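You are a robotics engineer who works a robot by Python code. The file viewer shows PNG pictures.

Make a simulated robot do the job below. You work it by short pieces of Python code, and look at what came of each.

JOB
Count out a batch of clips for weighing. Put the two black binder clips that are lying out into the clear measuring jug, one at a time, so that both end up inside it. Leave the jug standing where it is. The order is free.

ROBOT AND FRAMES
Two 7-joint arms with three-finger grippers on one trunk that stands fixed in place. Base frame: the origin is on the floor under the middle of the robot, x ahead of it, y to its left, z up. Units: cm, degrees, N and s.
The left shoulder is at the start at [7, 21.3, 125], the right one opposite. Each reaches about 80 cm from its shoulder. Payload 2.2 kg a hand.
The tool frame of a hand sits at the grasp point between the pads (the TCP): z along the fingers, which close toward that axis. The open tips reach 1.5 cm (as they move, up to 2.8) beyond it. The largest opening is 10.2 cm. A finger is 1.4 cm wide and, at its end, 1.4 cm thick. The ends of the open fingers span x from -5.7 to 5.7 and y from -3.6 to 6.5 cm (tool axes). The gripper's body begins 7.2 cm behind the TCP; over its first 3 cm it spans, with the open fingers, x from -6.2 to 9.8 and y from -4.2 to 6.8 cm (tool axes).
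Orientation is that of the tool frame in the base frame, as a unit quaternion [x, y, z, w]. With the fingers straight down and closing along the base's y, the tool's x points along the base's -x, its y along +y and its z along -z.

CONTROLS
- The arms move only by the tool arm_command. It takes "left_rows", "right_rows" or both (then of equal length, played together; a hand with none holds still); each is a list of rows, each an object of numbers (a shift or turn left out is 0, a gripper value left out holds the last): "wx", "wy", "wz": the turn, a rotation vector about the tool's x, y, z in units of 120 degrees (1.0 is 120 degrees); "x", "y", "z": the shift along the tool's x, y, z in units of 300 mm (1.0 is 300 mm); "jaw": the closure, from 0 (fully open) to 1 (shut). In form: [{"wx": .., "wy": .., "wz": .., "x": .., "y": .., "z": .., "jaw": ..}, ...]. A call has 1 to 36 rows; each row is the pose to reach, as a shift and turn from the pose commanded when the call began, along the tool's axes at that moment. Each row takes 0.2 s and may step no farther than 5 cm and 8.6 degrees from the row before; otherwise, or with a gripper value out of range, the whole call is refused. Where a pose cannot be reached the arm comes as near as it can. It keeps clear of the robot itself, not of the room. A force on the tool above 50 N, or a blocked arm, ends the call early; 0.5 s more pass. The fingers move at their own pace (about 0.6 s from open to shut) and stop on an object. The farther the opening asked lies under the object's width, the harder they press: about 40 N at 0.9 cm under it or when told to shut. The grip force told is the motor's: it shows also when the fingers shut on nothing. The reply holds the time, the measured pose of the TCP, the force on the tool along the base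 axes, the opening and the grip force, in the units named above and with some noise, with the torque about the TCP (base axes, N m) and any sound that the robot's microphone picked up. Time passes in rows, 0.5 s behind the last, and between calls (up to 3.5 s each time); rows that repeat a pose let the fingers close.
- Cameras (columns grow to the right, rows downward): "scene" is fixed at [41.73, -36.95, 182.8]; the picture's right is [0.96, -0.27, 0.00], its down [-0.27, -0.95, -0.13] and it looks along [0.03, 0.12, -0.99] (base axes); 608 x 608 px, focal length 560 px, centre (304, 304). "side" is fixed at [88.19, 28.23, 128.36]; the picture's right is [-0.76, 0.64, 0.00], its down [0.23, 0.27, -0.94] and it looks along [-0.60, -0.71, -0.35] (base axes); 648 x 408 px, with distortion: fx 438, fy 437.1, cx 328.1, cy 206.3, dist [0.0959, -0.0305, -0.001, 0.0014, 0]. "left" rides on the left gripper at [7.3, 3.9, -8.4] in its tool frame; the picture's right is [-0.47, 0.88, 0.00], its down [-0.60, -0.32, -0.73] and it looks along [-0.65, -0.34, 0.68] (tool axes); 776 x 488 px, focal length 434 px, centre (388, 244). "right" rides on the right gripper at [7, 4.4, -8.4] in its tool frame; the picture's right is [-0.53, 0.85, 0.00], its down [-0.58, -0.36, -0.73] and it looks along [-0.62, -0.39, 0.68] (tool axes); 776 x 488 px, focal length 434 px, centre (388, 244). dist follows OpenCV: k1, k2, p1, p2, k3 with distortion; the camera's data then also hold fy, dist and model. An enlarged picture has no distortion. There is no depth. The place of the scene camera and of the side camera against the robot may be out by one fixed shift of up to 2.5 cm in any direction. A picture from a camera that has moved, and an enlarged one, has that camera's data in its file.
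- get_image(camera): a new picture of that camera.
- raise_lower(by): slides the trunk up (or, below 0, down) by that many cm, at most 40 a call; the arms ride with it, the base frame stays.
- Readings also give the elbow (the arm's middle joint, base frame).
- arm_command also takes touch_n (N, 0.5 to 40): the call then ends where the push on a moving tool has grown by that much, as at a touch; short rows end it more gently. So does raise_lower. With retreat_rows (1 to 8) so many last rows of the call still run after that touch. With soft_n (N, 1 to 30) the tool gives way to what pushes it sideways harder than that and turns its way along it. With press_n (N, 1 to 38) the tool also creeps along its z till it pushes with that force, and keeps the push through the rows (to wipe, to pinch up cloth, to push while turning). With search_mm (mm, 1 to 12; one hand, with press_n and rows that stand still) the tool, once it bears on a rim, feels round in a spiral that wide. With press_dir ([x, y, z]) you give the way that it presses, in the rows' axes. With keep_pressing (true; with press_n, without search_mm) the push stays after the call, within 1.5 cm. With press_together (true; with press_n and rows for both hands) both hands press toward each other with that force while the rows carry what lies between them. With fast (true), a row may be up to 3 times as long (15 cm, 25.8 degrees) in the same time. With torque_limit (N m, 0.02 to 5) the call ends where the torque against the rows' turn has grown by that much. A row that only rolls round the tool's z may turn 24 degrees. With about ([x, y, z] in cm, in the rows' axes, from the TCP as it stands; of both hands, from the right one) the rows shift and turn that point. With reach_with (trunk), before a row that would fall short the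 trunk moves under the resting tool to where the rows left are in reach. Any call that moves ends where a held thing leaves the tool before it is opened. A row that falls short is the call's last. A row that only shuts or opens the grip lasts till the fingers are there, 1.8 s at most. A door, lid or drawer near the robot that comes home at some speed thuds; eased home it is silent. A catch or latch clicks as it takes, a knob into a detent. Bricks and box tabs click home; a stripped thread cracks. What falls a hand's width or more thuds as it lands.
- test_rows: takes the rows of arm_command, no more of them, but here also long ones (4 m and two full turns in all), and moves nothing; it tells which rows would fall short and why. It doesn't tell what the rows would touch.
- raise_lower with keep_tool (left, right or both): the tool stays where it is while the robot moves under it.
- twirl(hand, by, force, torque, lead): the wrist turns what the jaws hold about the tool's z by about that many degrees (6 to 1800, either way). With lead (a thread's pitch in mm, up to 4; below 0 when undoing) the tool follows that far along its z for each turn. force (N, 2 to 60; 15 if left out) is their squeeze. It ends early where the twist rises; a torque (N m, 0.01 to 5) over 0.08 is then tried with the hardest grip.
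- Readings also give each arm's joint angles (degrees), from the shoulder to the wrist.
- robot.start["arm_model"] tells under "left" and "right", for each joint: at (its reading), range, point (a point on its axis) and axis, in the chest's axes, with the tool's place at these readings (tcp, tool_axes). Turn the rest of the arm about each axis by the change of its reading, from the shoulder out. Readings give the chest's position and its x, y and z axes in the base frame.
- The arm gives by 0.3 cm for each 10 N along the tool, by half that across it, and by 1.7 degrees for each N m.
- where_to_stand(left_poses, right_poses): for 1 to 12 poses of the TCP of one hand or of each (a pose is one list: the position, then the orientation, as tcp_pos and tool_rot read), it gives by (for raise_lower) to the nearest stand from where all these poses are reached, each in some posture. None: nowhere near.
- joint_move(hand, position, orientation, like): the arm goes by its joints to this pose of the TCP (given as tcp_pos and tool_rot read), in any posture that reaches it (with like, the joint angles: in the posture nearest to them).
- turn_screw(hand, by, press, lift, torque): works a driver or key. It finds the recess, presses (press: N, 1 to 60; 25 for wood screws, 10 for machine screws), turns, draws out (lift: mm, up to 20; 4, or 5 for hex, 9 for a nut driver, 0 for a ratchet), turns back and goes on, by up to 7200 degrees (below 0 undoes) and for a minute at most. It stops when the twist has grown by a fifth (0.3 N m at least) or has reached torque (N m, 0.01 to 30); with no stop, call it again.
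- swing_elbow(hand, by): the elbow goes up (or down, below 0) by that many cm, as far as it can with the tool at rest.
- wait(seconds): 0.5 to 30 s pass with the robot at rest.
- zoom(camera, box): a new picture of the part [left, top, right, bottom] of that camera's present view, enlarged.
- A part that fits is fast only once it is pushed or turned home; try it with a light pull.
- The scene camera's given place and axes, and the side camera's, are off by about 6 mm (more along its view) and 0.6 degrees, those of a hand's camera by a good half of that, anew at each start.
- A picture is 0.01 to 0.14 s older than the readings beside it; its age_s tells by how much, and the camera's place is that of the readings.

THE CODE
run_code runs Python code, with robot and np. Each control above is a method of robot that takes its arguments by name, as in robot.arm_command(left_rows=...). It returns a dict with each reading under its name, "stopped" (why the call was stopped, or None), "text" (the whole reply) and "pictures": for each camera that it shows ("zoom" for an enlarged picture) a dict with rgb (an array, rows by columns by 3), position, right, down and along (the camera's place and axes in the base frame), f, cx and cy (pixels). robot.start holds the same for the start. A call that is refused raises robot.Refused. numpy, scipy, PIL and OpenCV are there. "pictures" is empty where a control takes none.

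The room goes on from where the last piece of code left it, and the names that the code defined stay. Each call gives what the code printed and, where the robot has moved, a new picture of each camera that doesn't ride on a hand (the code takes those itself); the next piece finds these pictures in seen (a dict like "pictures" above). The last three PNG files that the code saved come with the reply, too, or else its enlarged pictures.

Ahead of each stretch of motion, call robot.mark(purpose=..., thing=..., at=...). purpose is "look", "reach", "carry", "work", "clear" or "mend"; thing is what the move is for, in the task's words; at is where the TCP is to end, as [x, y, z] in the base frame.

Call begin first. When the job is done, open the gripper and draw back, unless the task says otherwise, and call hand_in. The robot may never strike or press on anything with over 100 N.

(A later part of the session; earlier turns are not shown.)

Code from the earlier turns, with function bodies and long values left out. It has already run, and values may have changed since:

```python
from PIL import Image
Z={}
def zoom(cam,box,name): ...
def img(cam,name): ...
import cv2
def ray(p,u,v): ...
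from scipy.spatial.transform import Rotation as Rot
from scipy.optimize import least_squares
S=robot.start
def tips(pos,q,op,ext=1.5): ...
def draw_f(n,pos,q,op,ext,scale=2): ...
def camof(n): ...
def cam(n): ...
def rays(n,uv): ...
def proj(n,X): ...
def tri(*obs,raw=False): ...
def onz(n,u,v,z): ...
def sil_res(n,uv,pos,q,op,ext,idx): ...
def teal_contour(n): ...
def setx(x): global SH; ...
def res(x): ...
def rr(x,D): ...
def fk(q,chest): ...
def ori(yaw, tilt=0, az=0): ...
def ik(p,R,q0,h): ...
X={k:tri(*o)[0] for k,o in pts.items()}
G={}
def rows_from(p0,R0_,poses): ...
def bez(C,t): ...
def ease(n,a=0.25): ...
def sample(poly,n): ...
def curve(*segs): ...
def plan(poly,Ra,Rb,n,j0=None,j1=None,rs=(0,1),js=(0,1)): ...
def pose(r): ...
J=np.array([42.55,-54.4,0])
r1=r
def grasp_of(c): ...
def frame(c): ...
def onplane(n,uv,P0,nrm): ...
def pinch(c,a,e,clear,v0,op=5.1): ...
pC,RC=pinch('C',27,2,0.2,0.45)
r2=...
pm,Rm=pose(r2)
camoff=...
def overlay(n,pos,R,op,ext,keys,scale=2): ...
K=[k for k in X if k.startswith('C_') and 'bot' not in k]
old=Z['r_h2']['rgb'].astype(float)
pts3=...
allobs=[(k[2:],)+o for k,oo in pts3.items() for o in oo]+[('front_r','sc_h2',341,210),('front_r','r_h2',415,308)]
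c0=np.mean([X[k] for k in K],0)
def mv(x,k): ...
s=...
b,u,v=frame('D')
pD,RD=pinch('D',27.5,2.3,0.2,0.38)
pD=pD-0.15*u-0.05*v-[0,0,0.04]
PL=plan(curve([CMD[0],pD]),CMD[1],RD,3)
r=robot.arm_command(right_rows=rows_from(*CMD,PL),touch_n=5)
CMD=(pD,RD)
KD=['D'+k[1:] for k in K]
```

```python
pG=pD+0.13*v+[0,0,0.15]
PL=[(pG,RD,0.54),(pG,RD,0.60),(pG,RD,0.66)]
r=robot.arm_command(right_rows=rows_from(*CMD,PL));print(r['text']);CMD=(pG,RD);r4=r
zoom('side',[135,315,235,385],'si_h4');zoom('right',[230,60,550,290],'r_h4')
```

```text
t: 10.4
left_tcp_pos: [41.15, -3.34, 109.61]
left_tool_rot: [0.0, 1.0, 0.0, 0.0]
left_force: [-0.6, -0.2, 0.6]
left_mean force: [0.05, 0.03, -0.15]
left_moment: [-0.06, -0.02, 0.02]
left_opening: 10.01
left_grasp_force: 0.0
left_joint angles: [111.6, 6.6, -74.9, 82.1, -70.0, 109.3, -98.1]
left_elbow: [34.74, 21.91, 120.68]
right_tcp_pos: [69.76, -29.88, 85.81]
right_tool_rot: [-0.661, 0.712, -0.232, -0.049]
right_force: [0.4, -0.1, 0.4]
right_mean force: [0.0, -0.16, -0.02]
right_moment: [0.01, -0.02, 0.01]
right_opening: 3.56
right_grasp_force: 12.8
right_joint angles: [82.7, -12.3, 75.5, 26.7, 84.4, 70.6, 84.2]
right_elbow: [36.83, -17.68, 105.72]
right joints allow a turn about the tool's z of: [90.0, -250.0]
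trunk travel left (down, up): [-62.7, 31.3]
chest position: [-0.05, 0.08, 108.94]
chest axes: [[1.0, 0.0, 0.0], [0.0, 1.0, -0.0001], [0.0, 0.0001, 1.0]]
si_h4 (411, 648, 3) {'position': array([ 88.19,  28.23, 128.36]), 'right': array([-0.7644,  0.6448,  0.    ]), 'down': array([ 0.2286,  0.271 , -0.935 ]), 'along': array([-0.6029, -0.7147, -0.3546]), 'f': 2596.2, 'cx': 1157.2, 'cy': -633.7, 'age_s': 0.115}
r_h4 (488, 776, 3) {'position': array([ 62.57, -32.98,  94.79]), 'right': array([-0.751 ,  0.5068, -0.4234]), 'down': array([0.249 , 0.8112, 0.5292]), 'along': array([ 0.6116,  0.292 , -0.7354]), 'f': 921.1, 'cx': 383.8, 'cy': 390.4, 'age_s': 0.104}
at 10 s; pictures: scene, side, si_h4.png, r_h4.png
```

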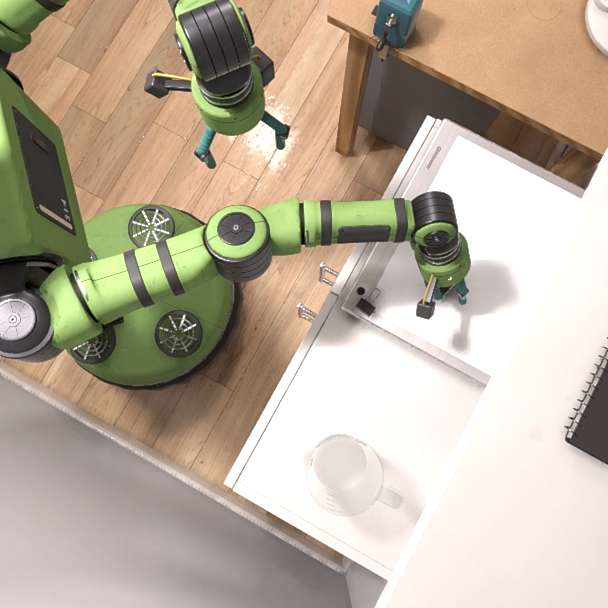

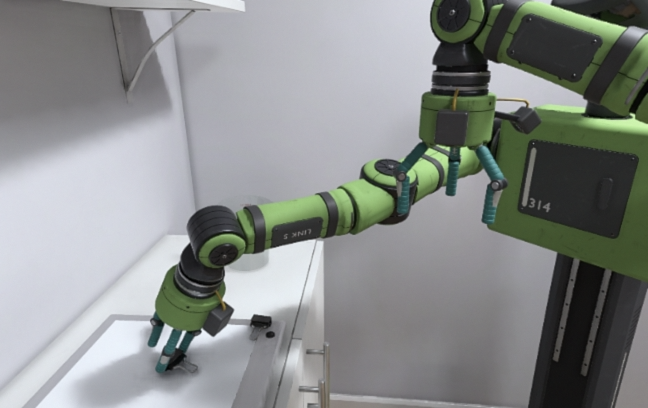

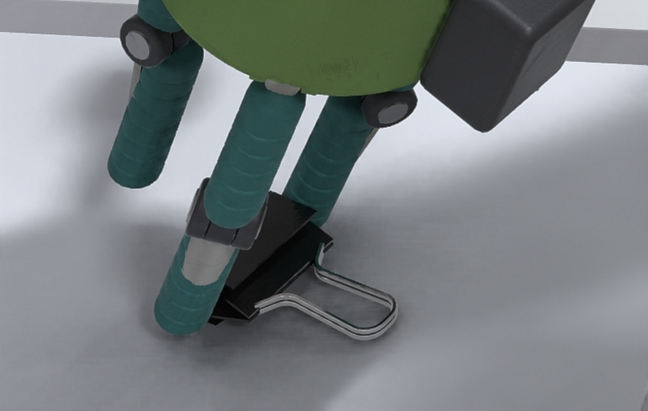

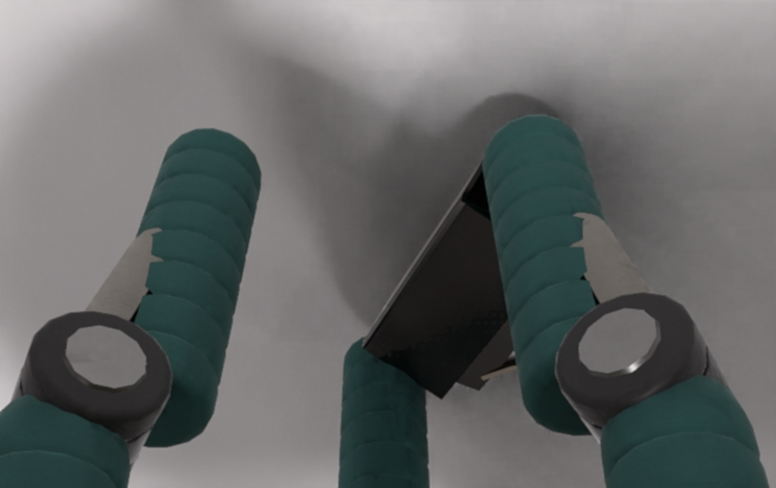

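```python
print('bracket',onz('si_shelf',480,23,134),onz('si_shelf',258,24,134))
def jugpose(ang,ztip,tilt=12,off=0.1,Jc=None):
    Jc=J if Jc is None else Jc
    v=np.array([np.cos(np.radians(ang)),np.sin(np.radians(ang)),0]);u=np.array([v[1],-v[0],0])
    R=Rot.from_rotvec(-u*np.radians(tilt))*ori(ang-30)
    T=np.array(tips([0,0,0],R.as_quat(),3.8,2.8));i=np.argsort(T@v)[1:]
    return Jc+off*v+[0,0,ztip]-T[i].mean(0),R
pJ,RJ=jugpose(G['D'][1],97.5);pJl,_=jugpose(G['D'][1],87.7);print(pJ,pJl)
poly=curve([pG,pG+[-1.5,0,12],[56,-41,103.5],[48,-49.5,103.5]],[[48,-49.5,103.5],[45.5,-52.3,103.5],pJ+[0,0,3],pJ])
PL=plan(poly,RD,RJ,17,rs=(0.15,0.85))
rows=rows_from(*CMD,PL)
t=robot.test_rows(right_rows=rows_from(*CMD,PL+[(pJl,RJ,None)]))['text'];print(t)
if 'every row' in t:
    robot.mark(purpose='carry',thing='black binder clip',at=[float(a) for a in pJl.round(1)])
    r=robot.arm_command(right_rows=rows);print(r['text']);CMD=(pJ,RJ);r5=r
    img('right','r5');zoom('side',[170,150,330,285],'si_h5');zoom('scene',[270,380,430,540],'sc_h5')
```

```text
bracket [ 39.55 -67.63 134.  ] [ 54.9  -81.47 134.  ]
[ 42.81388507 -54.92707037 100.50909848] [ 42.81388507 -54.92707037  90.70909848]
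max step 3.61 1.75
every row is in reach
t: 15.2
left_tcp_pos: [41.15, -3.35, 109.62]
left_tool_rot: [-0.001, 1.0, 0.0, 0.0]
left_force: [0.2, -0.5, -0.2]
left_moment: [-0.02, -0.03, 0.01]
left_opening: 10.01
left_grasp_force: 0.0
left_joint angles: [111.7, 6.6, -74.9, 82.0, -69.9, 109.4, -98.1]
left_elbow: [34.74, 21.91, 120.68]
right_tcp_pos: [42.62, -54.94, 100.39]
right_tool_rot: [-0.683, 0.723, -0.101, -0.032]
right_force: [-0.6, -0.2, 0.0]
right_moment: [-0.01, 0.04, 0.01]
right_opening: 3.56
right_grasp_force: 12.6
right_joint angles: [96.3, 0.5, 73.6, 85.7, 89.6, 95.5, 6.4]
right_elbow: [36.76, -24.39, 112.96]
right joints allow a turn about the tool's z of: [160.0, -180.0]
trunk travel left (down, up): [-62.7, 31.3]
chest position: [0.04, -0.1, 108.87]
chest axes: [[1.0, 0.0, 0.0], [0.0, 1.0, 0.0], [0.0, 0.0, 1.0]]
r5 {'position': array([ 37.01, -59.98, 109.46]), 'right': array([-0.8038,  0.5655, -0.1847]), 'down': array([0.3349, 0.6867, 0.6451]), 'along': array([ 0.4917,  0.4567, -0.7414]), 'f': 434.1, 'cx': 388.0, 'cy': 244.0, 'age_s': 0.098}
si_h5 (411, 648, 3) {'position': array([ 88.19,  28.23, 128.36]), 'right': array([-0.7644,  0.6448,  0.    ]), 'down': array([ 0.2286,  0.271 , -0.935 ]), 'along': array([-0.6029, -0.7147, -0.3546]), 'f': 1332.5, 'cx': 559.1, 'cy': 171.2, 'age_s': 0.109}
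sc_h5 (608, 608, 3) {'position': array([ 41.73, -36.95, 182.8 ]), 'right': array([ 0.962 , -0.2731,  0.    ]), 'down': array([-0.2709, -0.9543, -0.1263]), 'along': array([ 0.0345,  0.1215, -0.992 ]), 'f': 2126.6, 'cx': 129.2, 'cy': -288.8, 'age_s': 0.115}
at 15 s; pictures: scene, side, r5.png, si_h5.png, sc_h5.png
```

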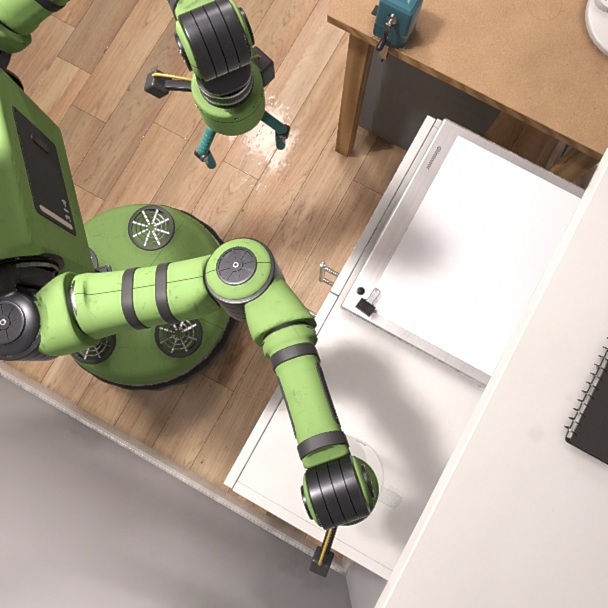

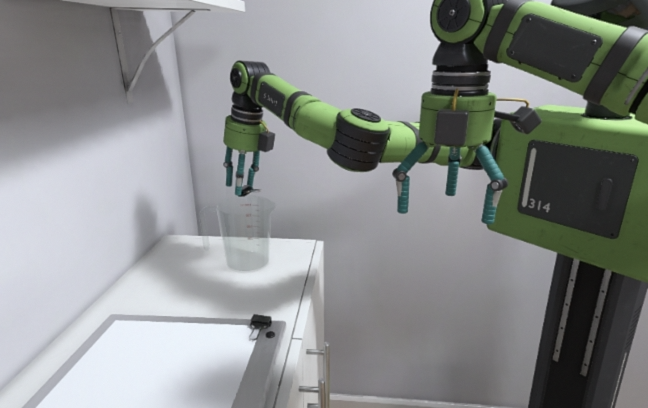

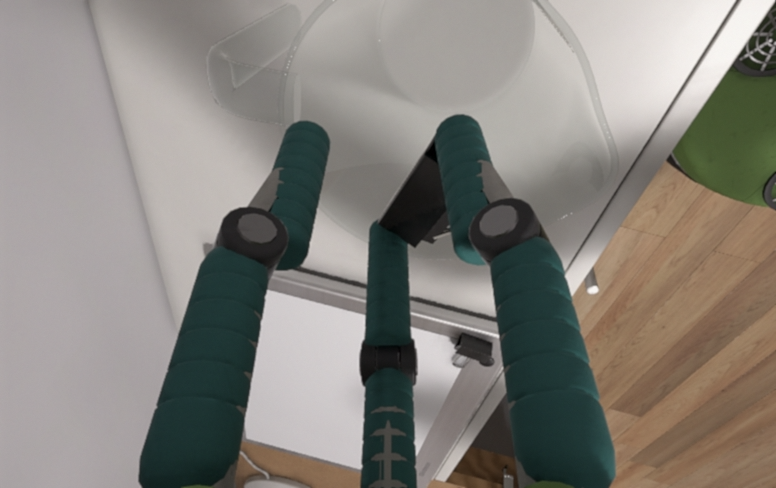

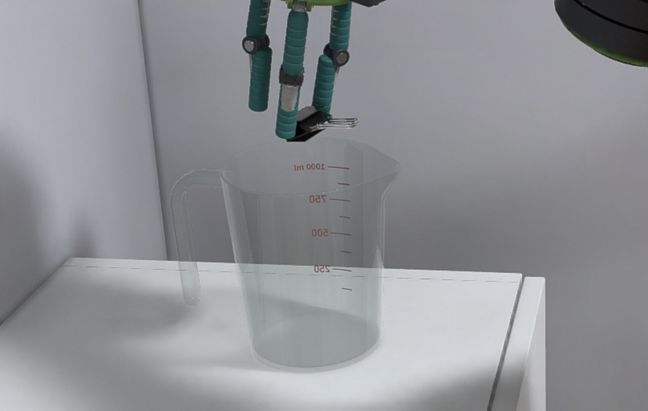

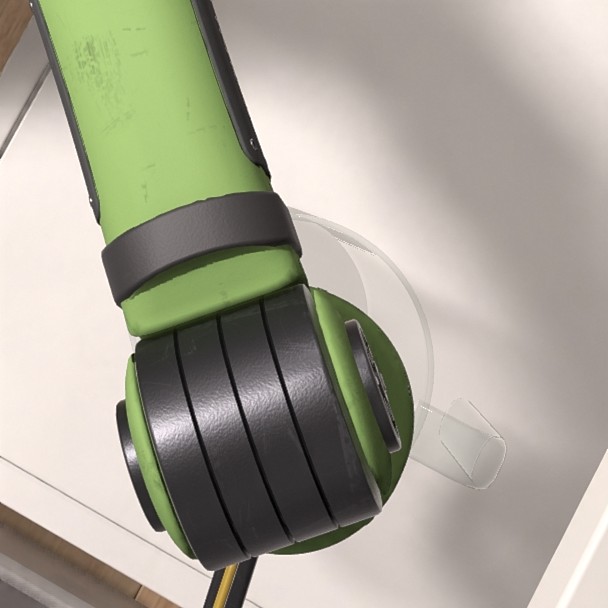

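```python
def jug_overlay(n,scale=1.5):
    im=Z[n]['rgb'].astype(float);im=np.clip((im-150)*2+140,0,255).astype(np.uint8)
    im=cv2.resize(im,None,fx=scale,fy=scale,interpolation=cv2.INTER_CUBIC)
    for x in([42.54,-54.34,94.43,5.95],[42.64,-54.44,80.3,4.84]):
        for a in np.linspace(0,2*np.pi,37):
            cv2.circle(im,tuple(int(q) for q in (proj(n,[x[0]+x[3]*np.cos(a),x[1]+x[3]*np.sin(a),x[2]])+.5)*scale),2,(255,0,0),1)
    Image.fromarray(im).save(n+'_j.png')
jug_overlay('r5');jug_overlay('si_h5')
def clearance(p,R,op,loop=None):
    out=[]
    for a in np.radians([90,210,330]):
        e=np.array([np.cos(a),np.sin(a),0])
        for rad,zz,rr_ in((op/2+.75,2.8,.7),(op/2+1.6,-2.1,1.0),(3.0,-7.2,1.2)):
            q=p+R.apply(e*rad+[0,0,zz]);out.append((round(float(q[2]),1),round(float(np.interp(q[2],[80.3,94.4],[4.7,5.8])-np.linalg.norm((q-J)[:2])-rr_),2)))
    return out
print(clearance(pJl,RJ,4.5))
print(onplane('si_h5',(357,123),J,u),onplane('si_h5',(357,123),J,u)-J)
```

```text
[(87.7, 1.96), (92.4, 0.88), (97.4, 1.08), (87.7, 1.96), (92.4, 0.88), (97.4, 1.08), (88.6, 0.54), (93.6, 0.82), (98.4, 2.57)]
[ 40.40894501 -50.12356763  98.25926581] [-2.14105499  4.27643237 98.25926581]
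at 15 s; pictures: r5_j.png, si_h5_j.png
```

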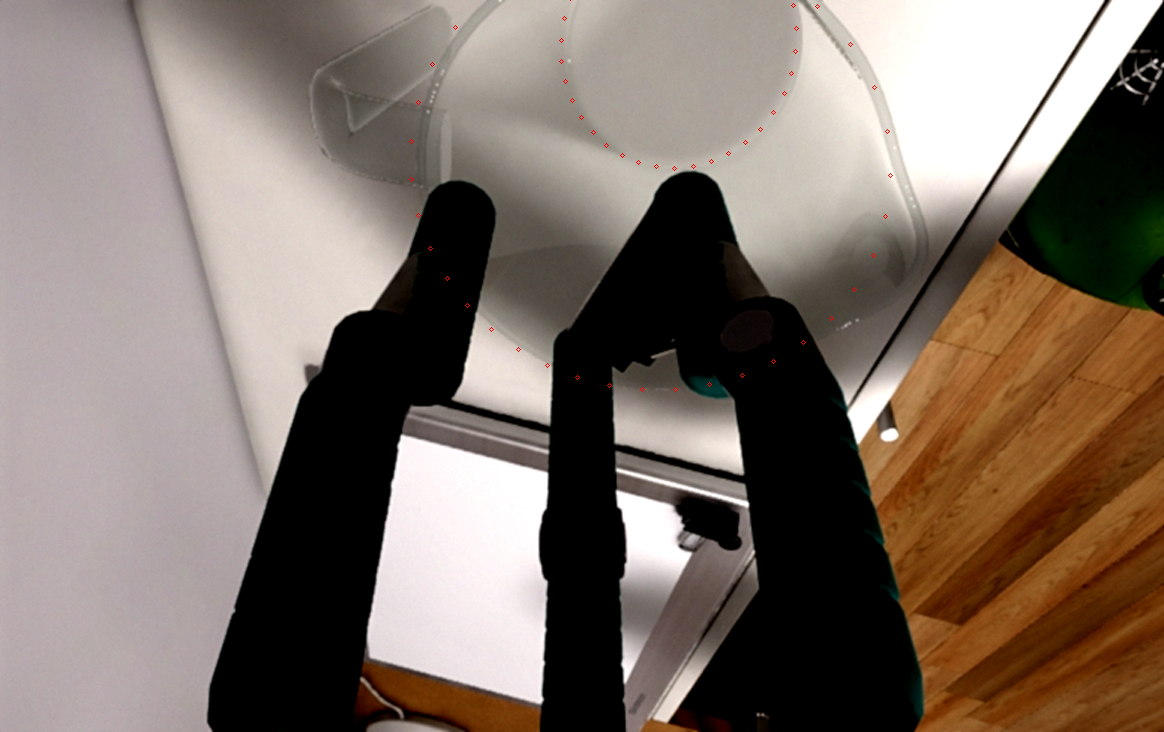

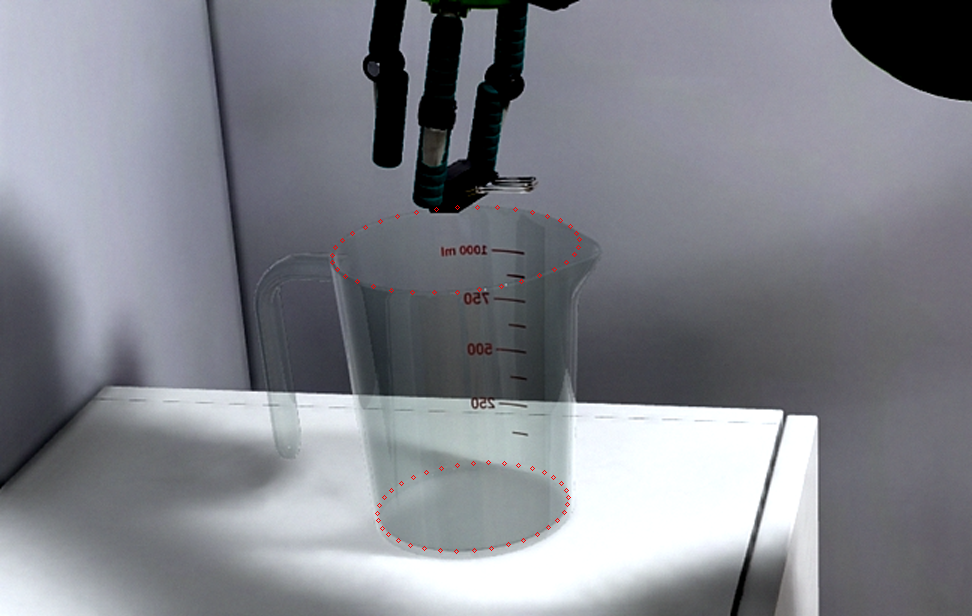

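```python
PL=plan(curve([pJ,pJl]),RJ,RJ,7)
robot.mark(purpose='carry',thing='black binder clip',at=[float(a) for a in pJl.round(1)])
r=robot.arm_command(right_rows=rows_from(*CMD,PL));print(r['stopped'],r['right_tcp_pos'],r['right_force'],r['right_opening']);CMD=(pJl,RJ)
zoom('side',[170,150,330,285],'si_h6a')
if not r['stopped'] and np.linalg.norm(r['right_force'])<4:
    robot.mark(purpose='clear',thing='black binder clip',at=[float(a) for a in pJl.round(1)])
    r=robot.arm_command(right_rows=[dict(jaw=0.535),dict(jaw=0.535)]);print(r['text']);r6=r
img('right','r6');zoom('side',[170,150,330,285],'si_h6');zoom('scene',[350,280,390,320],'sc_B2')
print(np.abs(Z['sc_B2']['rgb'].astype(float)-Z['sc_B']['rgb']).mean())
```

```text
max step 1.85 0.0
None [42.89, -54.93, 90.69] [0.3, 1.7, -0.3] 3.56
si_h6a (411, 648, 3) {'position': array([ 88.19,  28.23, 128.36]), 'right': array([-0.7644,  0.6448,  0.    ]), 'down': array([ 0.2286,  0.271 , -0.935 ]), 'along': array([-0.6029, -0.7147, -0.3546]), 'f': 1332.5, 'cx': 559.1, 'cy': 171.2, 'age_s': 0.102}
t: 17.7
left_tcp_pos: [41.15, -3.35, 109.61]
left_tool_rot: [-0.001, 1.0, 0.0, 0.0]
left_force: [0.0, 0.4, 0.1]
left_mean force: [0.23, 0.04, -0.26]
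left_moment: [-0.02, 0.05, 0.01]
left_opening: 10.01
left_grasp_force: 0.0
left_joint angles: [111.7, 6.6, -74.9, 82.0, -69.9, 109.3, -98.1]
left_elbow: [34.74, 21.91, 120.68]
right_tcp_pos: [42.88, -54.94, 90.67]
right_tool_rot: [-0.683, 0.723, -0.101, -0.032]
right_force: [0.0, -0.4, -0.5]
right_mean force: [-0.1, 0.03, -0.37]
right_moment: [-0.01, -0.04, 0.04]
right_opening: 4.57
right_grasp_force: 0.1
right_joint angles: [86.7, -1.5, 81.7, 90.3, 98.3, 87.1, 5.3]
right_elbow: [37.12, -23.35, 107.85]
right joints allow a turn about the tool's z of: [160.0, -190.0]
trunk travel left (down, up): [-62.7, 31.3]
chest position: [0.04, -0.1, 108.86]
chest axes: [[1.0, 0.0, 0.0], [0.0, 1.0, 0.0], [0.0, 0.0, 1.0]]
r6 {'position': array([ 37.14, -60.03,  99.46]), 'right': array([-0.8039,  0.5647, -0.1866]), 'down': array([0.3326, 0.6869, 0.6463]), 'along': array([ 0.4931,  0.4575, -0.74  ]), 'f': 434.1, 'cx': 388.0, 'cy': 244.0, 'age_s': 0.123}
si_h6 (411, 648, 3) {'position': array([ 88.19,  28.23, 128.36]), 'right': array([-0.7644,  0.6448,  0.    ]), 'down': array([ 0.2286,  0.271 , -0.935 ]), 'along': array([-0.6029, -0.7147, -0.3546]), 'f': 1332.5, 'cx': 559.1, 'cy': 171.2, 'age_s': 0.1}
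sc_B2 (608, 608, 3) {'position': array([ 41.73, -36.95, 182.8 ]), 'right': array([ 0.962 , -0.2731,  0.    ]), 'down': array([-0.2709, -0.9543, -0.1263]), 'along': array([ 0.0345,  0.1215, -0.992 ]), 'f': 8506.5, 'cx': -699.2, 'cy': 364.8, 'age_s': 0.106}
7.040420489958449
at 18 s; pictures: scene, side, r6.png, si_h6.png, sc_B2.png
```

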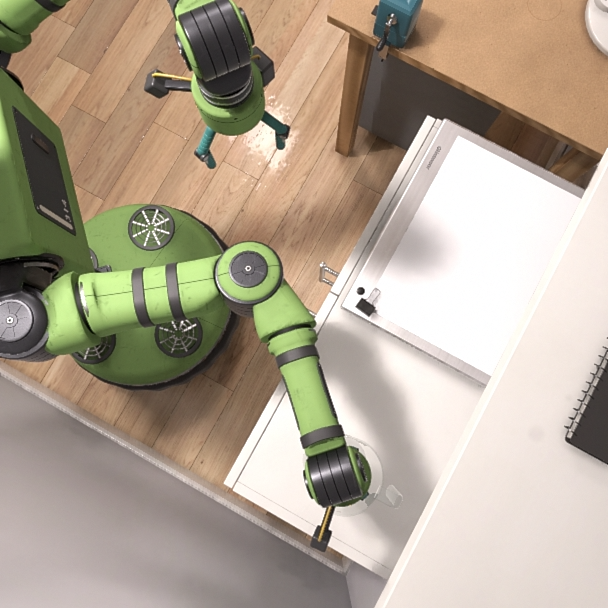

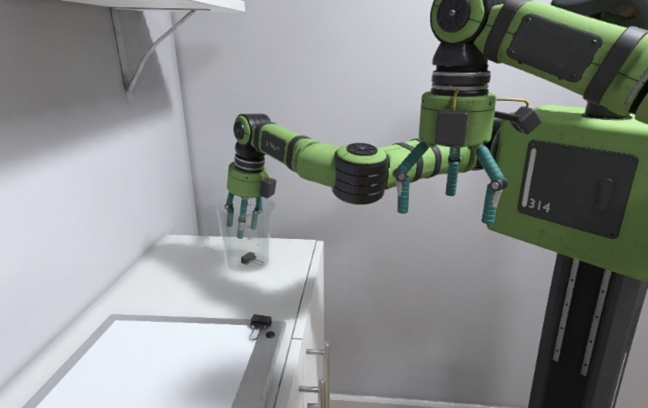

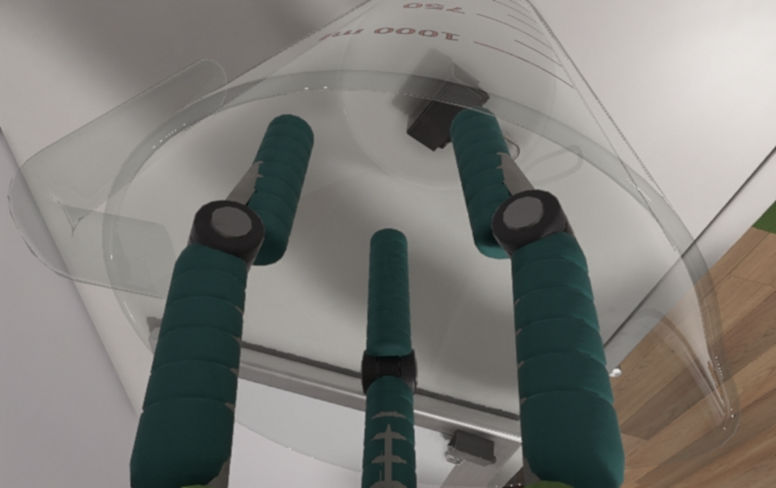

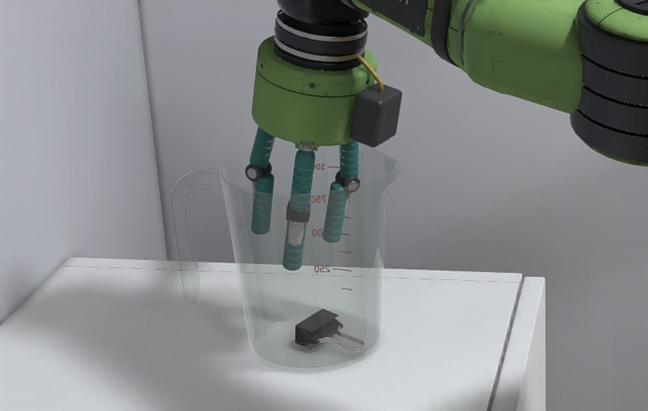

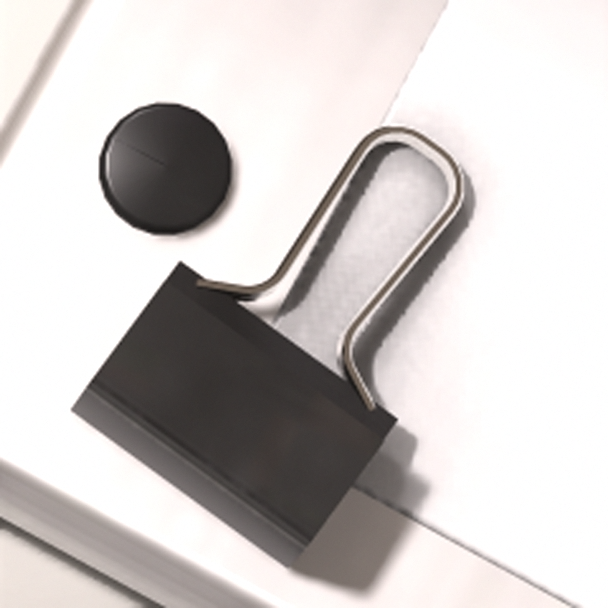

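```python
ZP=82.1
Rz120=Rot.from_euler('z',-120,degrees=True)
b,u,v=frame('B')
for a in(0,6,12):
    pB,RB=pinch('B',a,0,0.22,0.45);RB=RB*Rz120
    preB=pB+[0,0,2.0]
    top=pJl+[0,0,8.5]
    poly=curve([pJl,top],[top,top+[0,0,4],[50,-44,103],[52.5,-36,97.5]],[[52.5,-36,97.5],[53.7,-32,94.7],preB+[0,0,5],preB])
    PL=plan(poly,RJ,RB,18,0.535,0.47,rs=(0.25,0.9),js=(0.4,0.55))
    pJ2,RJ2=jugpose(G['B'][1],99.5);RJ2=RJ2*Rz120
    print(a,pB.round(2),np.degrees((RJ.inv()*RB).magnitude()),robot.test_rows(right_rows=rows_from(*CMD,PL+[(pB,RB,None),(pB+[0,-1,8],RB,None),([50,-42,102],RB,None),(pJ2,RJ2,None),(pJ2-[0,0,12],RJ2,None)]))['text'])
for p,R,j in PL:
    T=np.array(tips(p,R.as_quat(),5.1,2.75));print(p.round(1),T[:,2].min().round(1),np.linalg.norm((T-J)[:,:2],axis=1).round(1),round(j,3))
```

```text
max step 3.28 4.85
0 [ 53.34 -30.11  85.12] 42.710968298373565 every row is in reach
max step 3.27 4.92
6 [ 53.52 -29.97  85.31] 43.39060737475726 every row is in reach
max step 3.27 5.09
12 [ 53.72 -29.81  85.47] 44.83188833929991 every row is in reach
[ 42.8 -54.9  91.1] 88.0 [2.8 2.8 4.3] 0.535
[ 42.8 -54.9  92.2] 89.1 [2.8 2.8 4.3] 0.535
[ 42.8 -54.9  94. ] 91.0 [2.8 2.8 4.3] 0.535
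[ 42.8 -54.9  96.5] 93.5 [2.8 2.8 4.3] 0.535
[ 42.9 -54.8  99.8] 96.8 [2.8 2.9 4.3] 0.535
[ 44.3 -52.6 101.6] 98.5 [1.9 5.4 3.8] 0.535
[ 45.9 -49.9 101.9] 98.8 [3.9 8.6 5.5] 0.535
[ 47.5 -47.  101.8] 98.6 [ 6.8 11.8  8.3] 0.524
[ 49.  -44.2 101.2] 98.0 [ 9.7 14.9 11.4] 0.492
[ 50.4 -41.3 100.3] 97.1 [12.6 18.  14.6] 0.47
[ 51.6 -38.6  99. ] 95.9 [15.5 20.9 17.7] 0.47
[ 52.5 -35.9  97.4] 94.3 [18.1 23.6 20.6] 0.47
[ 53.2 -33.4  95.5] 92.4 [20.5 26.  23.2] 0.47
[ 53.6 -31.2  93. ] 90.0 [22.5 28.  25.4] 0.47
[ 53.7 -30.2  90.7] 87.7 [23.4 28.9 26.4] 0.47
[ 53.7 -29.9  88.9] 85.9 [23.7 29.2 26.7] 0.47
[ 53.7 -29.8  87.8] 84.8 [23.8 29.3 26.8] 0.47
[ 53.7 -29.8  87.5] 84.4 [23.8 29.3 26.8] 0.47
at 18 s; pictures: scene, side
```

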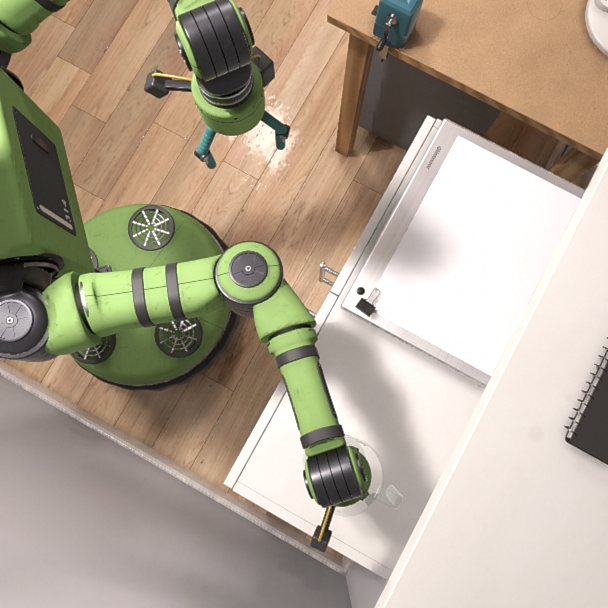

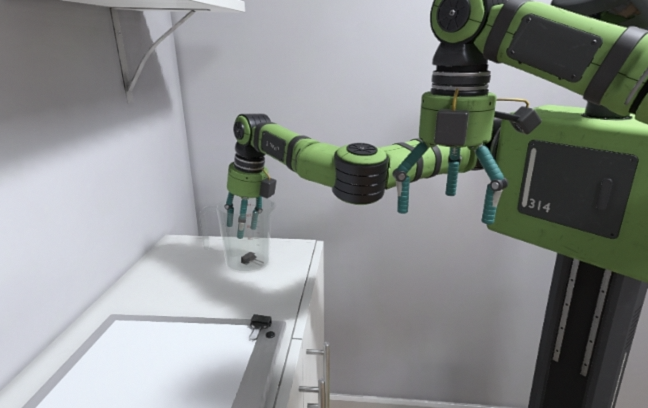

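```python
PL=[(p,R,0.535 if i<8 else 0.47) for i,(p,R,j) in enumerate(PL)]
robot.mark(purpose='reach',thing='second black binder clip',at=[float(a) for a in pB.round(1)])
r=robot.arm_command(right_rows=rows_from(*CMD,PL));print(r['text']);CMD=(preB,RB);r7=r;print(preB,RB.as_quat())
zoom('side',[215,280,315,350],'si_h7');zoom('right',[230,30,550,270],'r_h7');zoom('left',[150,0,400,160],'l_h7')
KB=[k for k in X if k.startswith('B_')]+['button']
for n in('l_h7','si_h7','r_h7'):overlay(n,*pose(r),r['right_opening']+.12,2.73,KB,scale=1.5)
```

```text
t: 22.8
left_tcp_pos: [41.15, -3.35, 109.62]
left_tool_rot: [0.0, 1.0, 0.0, 0.0]
left_force: [0.4, -0.5, 0.0]
left_moment: [0.03, 0.03, 0.04]
left_opening: 10.01
left_grasp_force: 0.1
left_joint angles: [111.5, 6.6, -74.9, 82.2, -70.0, 109.2, -98.1]
left_elbow: [34.74, 21.91, 120.68]
right_tcp_pos: [53.69, -29.62, 87.2]
right_tool_rot: [0.892, -0.439, -0.045, 0.095]
right_force: [0.5, -1.0, -0.4]
right_moment: [0.0, 0.0, -0.02]
right_opening: 5.16
right_grasp_force: 0.1
right_joint angles: [109.7, -20.9, 128.9, 71.2, 48.1, 71.6, 18.6]
right_elbow: [34.9, -12.78, 117.28]
right joints allow a turn about the tool's z of: [0.0, -200.0]
trunk travel left (down, up): [-62.7, 31.3]
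chest position: [-0.1, 0.0, 109.02]
chest axes: [[1.0, 0.0, 0.0], [0.0, 1.0, 0.0], [0.0, 0.0, 1.0]]
[ 53.724227   -29.81267499  87.46943887] [-0.89258004  0.43860537  0.04609928 -0.09381394]
si_h7 (411, 648, 3) {'position': array([ 88.19,  28.23, 128.36]), 'right': array([-0.7644,  0.6448,  0.    ]), 'down': array([ 0.2286,  0.271 , -0.935 ]), 'along': array([-0.6029, -0.7147, -0.3546]), 'f': 2590.2, 'cx': 694.5, 'cy': -433.7, 'age_s': 0.117}
r_h7 (488, 776, 3) {'position': array([ 55.97, -36.87,  96.41]), 'right': array([-0.9816, -0.078 ,  0.1748]), 'down': array([0.0523, 0.7687, 0.6373]), 'along': array([-0.184 ,  0.6347, -0.7504]), 'f': 882.7, 'cx': 383.9, 'cy': 435.1, 'age_s': 0.107}
l_h7 (488, 776, 3) {'position': array([ 33.8,   0.6, 118.2]), 'right': array([ 4.638e-01,  8.859e-01, -1.000e-04]), 'down': array([ 0.6036, -0.3159,  0.732 ]), 'along': array([ 0.6485, -0.3396, -0.6812]), 'f': 1324.0, 'cx': 732.7, 'cy': 744.2, 'age_s': 0.128}
at 23 s; pictures: scene, side, l_h7_o.png, si_h7_o.png, r_h7_o.png
```

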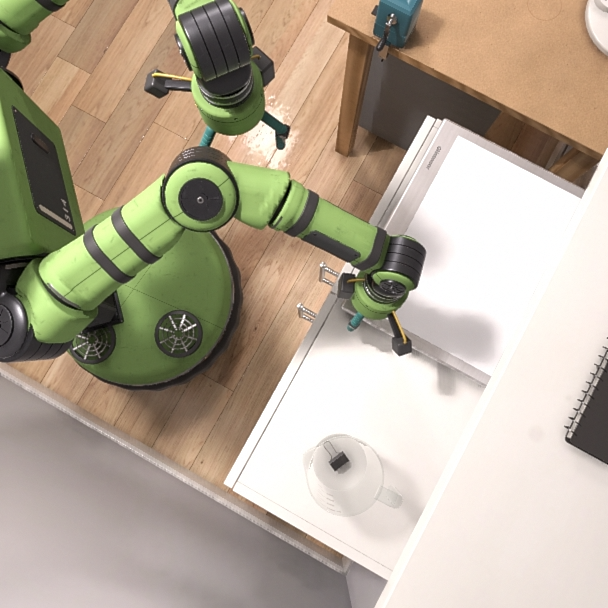

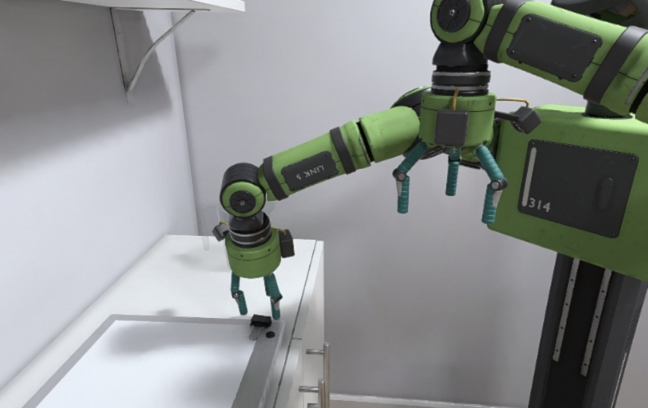

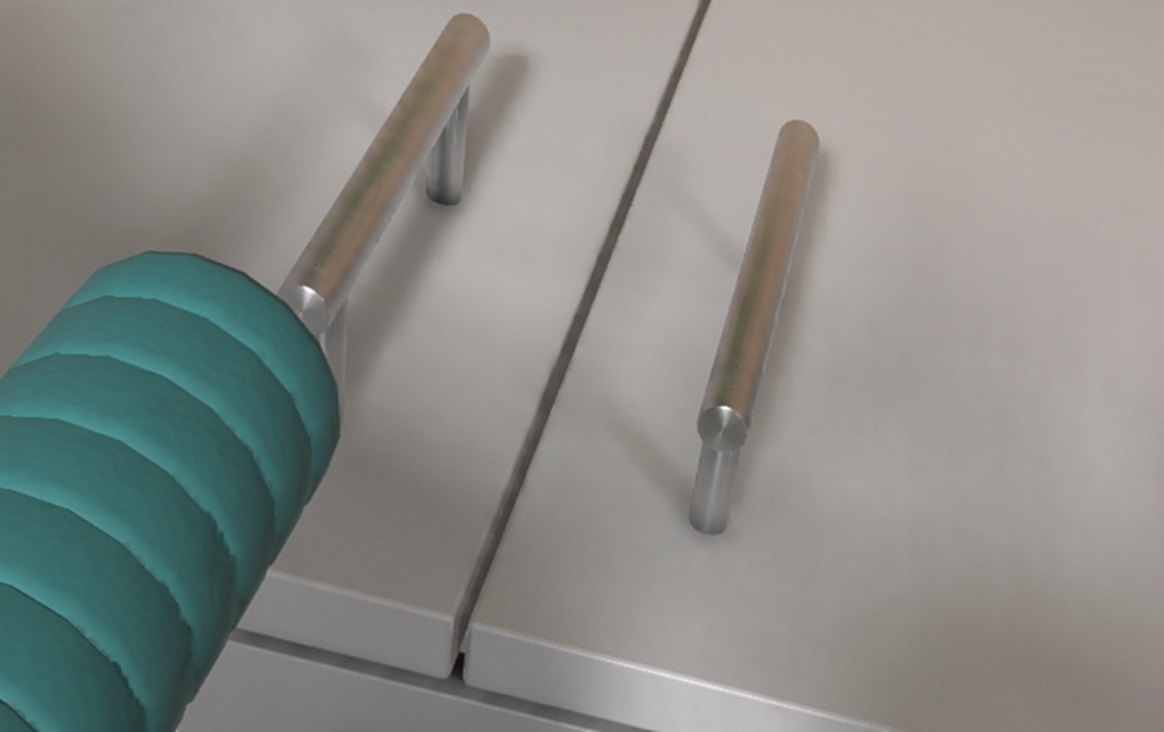

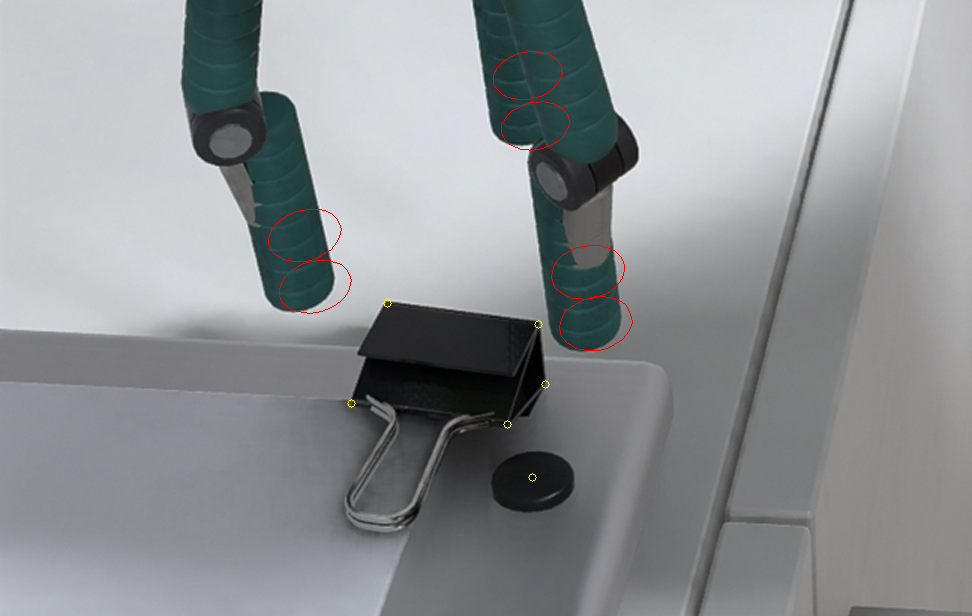

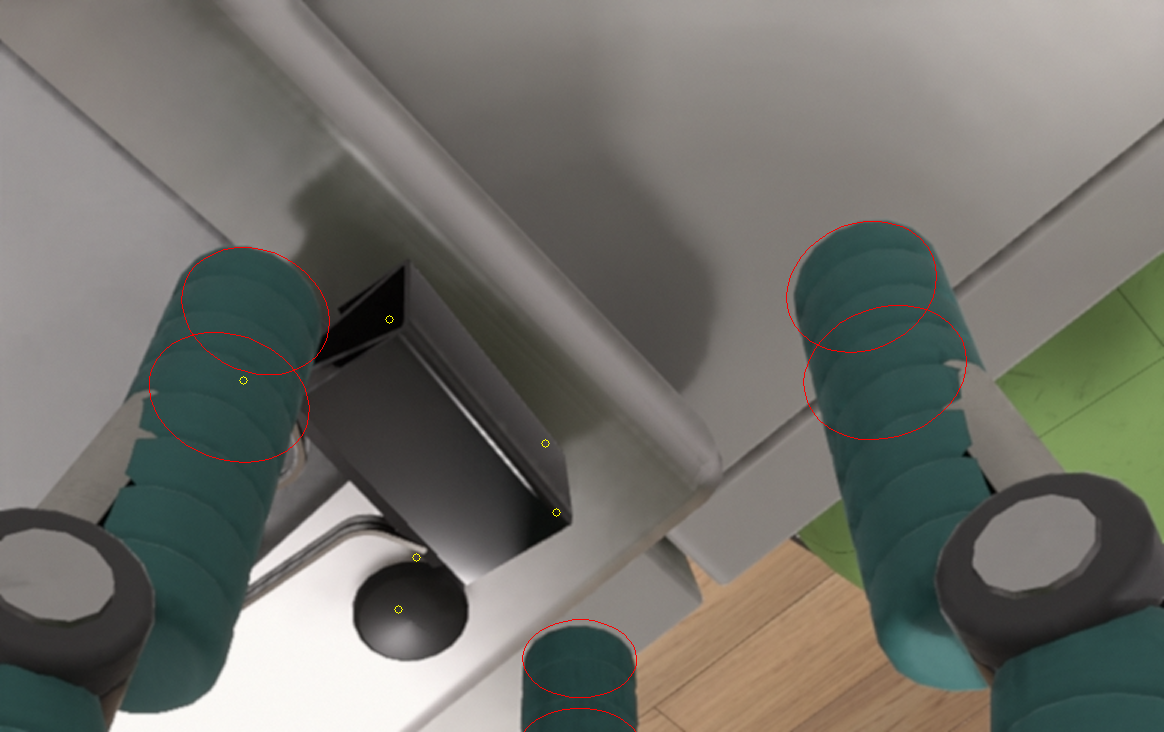

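```python
obs={'B_back_r':(405/1.5,327/1.5),'B_back_l':(571/1.5,524/1.5),'B_bot_l':(564/1.5,452/1.5),'button':(411/1.5,613/1.5)}
pm,Rm=pose(r7);p_c=Z['r_h7']['position']-Rm.apply(camoff)
c=teal_contour('si_h7');S3=[]
T=tips(pm,Rm.as_quat(),5.28,2.73);print([proj('si_h7',t).round() for t in T])
for i,(a_,b_,cc,d) in ((2,(165,160,232,215)),(1,(355,185,422,240))):
    w=c[(c[:,0]>a_)&(c[:,0]<cc)&(c[:,1]>b_)&(c[:,1]<d)];S3.append(('si_h7',w[::max(1,len(w)//20)],i))
def f(p):
    return np.r_[np.concatenate([(proj('r_h7',X[k]-(p-p_c))-uv)/60 for k,uv in obs.items()]),0.5*np.concatenate([sil_res(m,w,p,Rm.as_quat(),5.28,2.73,i) for m,w,i in S3])]
s=least_squares(f,pm,loss='soft_l1',f_scale=.05);d=s.x-preB
print('cam-based reading',(p_c-preB).round(2),'reading',(pm-preB).round(2),'vision',d.round(2),'u,v',round(d@u,2),round(d@v,2),np.abs(s.fun).mean())
for op in(5.28,3.9):
    T=np.array(tips(pB,RB.as_quat(),op,2.78));print(op,(np.linalg.norm((T-X['button'])[:,:2],axis=1)-1.48).round(2),np.c_[(T-b)@u,(T-b)@v,T[:,2]].round(2))
print(robot.test_rows(right_rows=rows_from(*CMD,[(pB-d,RB,None),(pB+[0,-1,8],RB,None),([50,-42,102],RB,None),(pJ2,RJ2,None),(pJ2-[0,0,12],RJ2,None)]))['text'])
zoom('scene',[130,60,310,240],'sc_el');zoom('side',[360,60,560,230],'si_el')
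```

```text
[array([357.,  85.]), array([397., 217.]), array([210., 193.])]
cam-based reading [ 0.02  0.08 -0.03] reading [-0.03  0.19 -0.27] vision [ 0.18  0.08 -0.22] u,v 0.04 0.19 0.0235044551929545
5.28 [6.03 0.79 4.25] [[-0.   -4.24 83.44]
 [-2.89  0.67 82.4 ]
 [ 2.89  0.67 82.4 ]]
3.9 [5.39 1.07 3.86] [[-0.   -3.56 83.3 ]
 [-2.29  0.33 82.47]
 [ 2.29  0.33 82.47]]
every row is in reach
sc_el (608, 608, 3) {'position': array([ 41.73, -36.95, 182.8 ]), 'right': array([ 0.962 , -0.2731,  0.    ]), 'down': array([-0.2709, -0.9543, -0.1263]), 'along': array([ 0.0345,  0.1215, -0.992 ]), 'f': 1890.3, 'cx': 587.7, 'cy': 824.2, 'age_s': 0.123}
si_el (411, 648, 3) {'position': array([ 88.19,  28.23, 128.36]), 'right': array([-0.7644,  0.6448,  0.    ]), 'down': array([ 0.2286,  0.271 , -0.935 ]), 'along': array([-0.6029, -0.7147, -0.3546]), 'f': 1066.6, 'cx': 10.2, 'cy': 352.8, 'age_s': 0.117}
at 23 s; pictures: scene, side, sc_el.png, si_el.png
```

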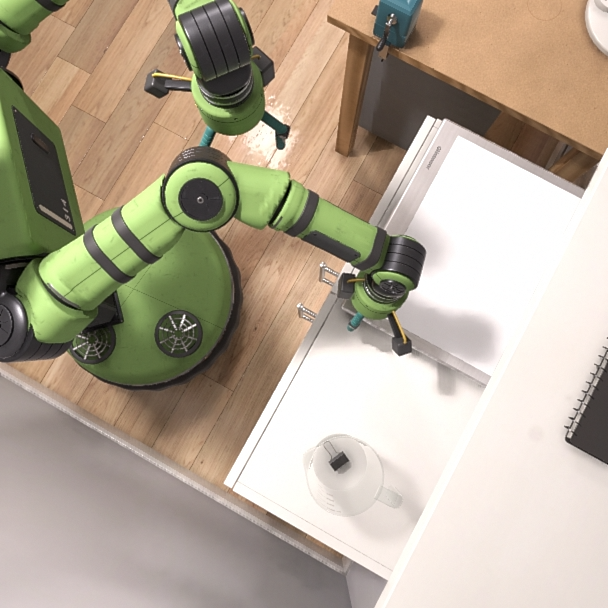

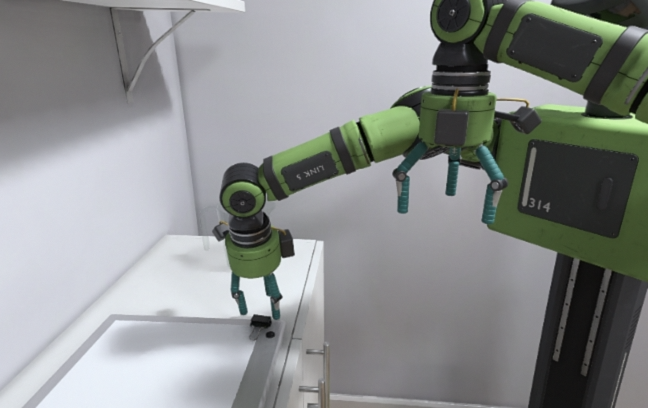

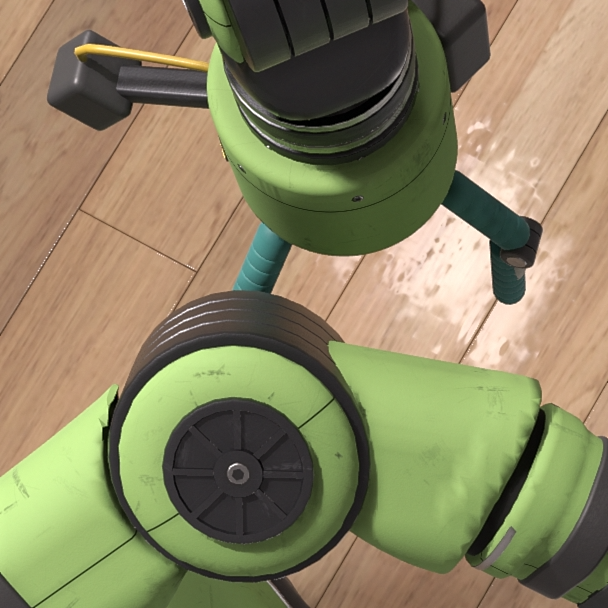

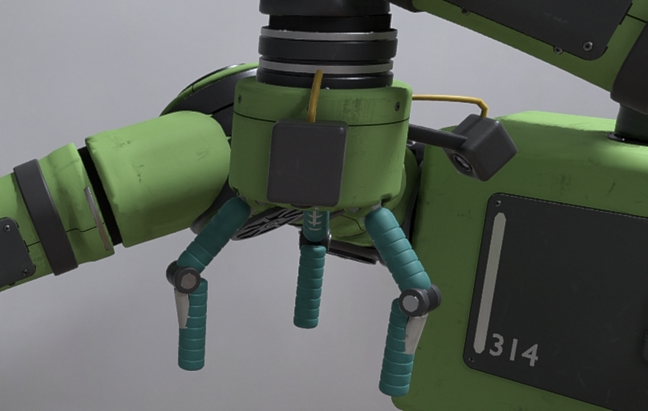

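```python
pG=pB-d+[0,0,-0.02]
PL=[(p,R,0.47) for p,R,_ in plan(curve([preB,pG]),RB,RB,4)]+[(pG,RB,0.54),(pG,RB,0.60),(pG,RB,0.665)]
robot.mark(purpose='reach',thing='second black binder clip',at=[float(a) for a in pG.round(1)])
r=robot.arm_command(right_rows=rows_from(*CMD,PL),touch_n=5);print(r['text']);CMD=(pG,RB);r8=r;print(pG)
zoom('side',[215,280,315,350],'si_h8');zoom('right',[230,60,550,290],'r_h8')
```

```text
max step 0.6 0.0
t: 24.8
left_tcp_pos: [41.15, -3.35, 109.61]
left_tool_rot: [0.0, 1.0, 0.0, 0.0]
left_force: [-0.3, -0.1, 1.2]
left_mean force: [-0.05, -0.12, -0.47]
left_moment: [0.0, 0.0, 0.01]
left_opening: 10.01
left_grasp_force: 0.1
left_joint angles: [111.6, 6.6, -74.9, 82.1, -70.0, 109.3, -98.1]
left_elbow: [34.74, 21.91, 120.68]
right_tcp_pos: [53.64, -29.96, 85.55]
right_tool_rot: [0.892, -0.44, -0.046, 0.095]
right_force: [0.2, -0.2, 0.3]
right_mean force: [0.03, 0.09, -0.23]
right_moment: [-0.01, 0.0, 0.0]
right_opening: 3.58
right_grasp_force: 12.5
right_joint angles: [108.9, -20.0, 131.1, 71.5, 47.2, 68.9, 19.1]
right_elbow: [35.2, -12.87, 116.62]
right joints allow a turn about the tool's z of: [0.0, -200.0]
trunk travel left (down, up): [-62.7, 31.3]
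chest position: [-0.1, 0.0, 108.98]
chest axes: [[1.0, 0.0, 0.0], [0.0, 1.0, 0.0], [0.0, 0.0, 1.0]]
[ 53.54809592 -29.89462481  85.66621713]
si_h8 (411, 648, 3) {'position': array([ 88.19,  28.23, 128.36]), 'right': array([-0.7644,  0.6448,  0.    ]), 'down': array([ 0.2286,  0.271 , -0.935 ]), 'along': array([-0.6029, -0.7147, -0.3546]), 'f': 2590.2, 'cx': 694.5, 'cy': -433.7, 'age_s': 0.127}
r_h8 (488, 776, 3) {'position': array([ 55.63, -37.05,  94.64]), 'right': array([-0.9814, -0.0802,  0.1747]), 'down': array([0.0511, 0.7675, 0.6391]), 'along': array([-0.1854,  0.636 , -0.749 ]), 'f': 921.1, 'cx': 383.8, 'cy': 390.4, 'age_s': 0.116}
at 25 s; pictures: scene, side, si_h8.png, r_h8.png
```

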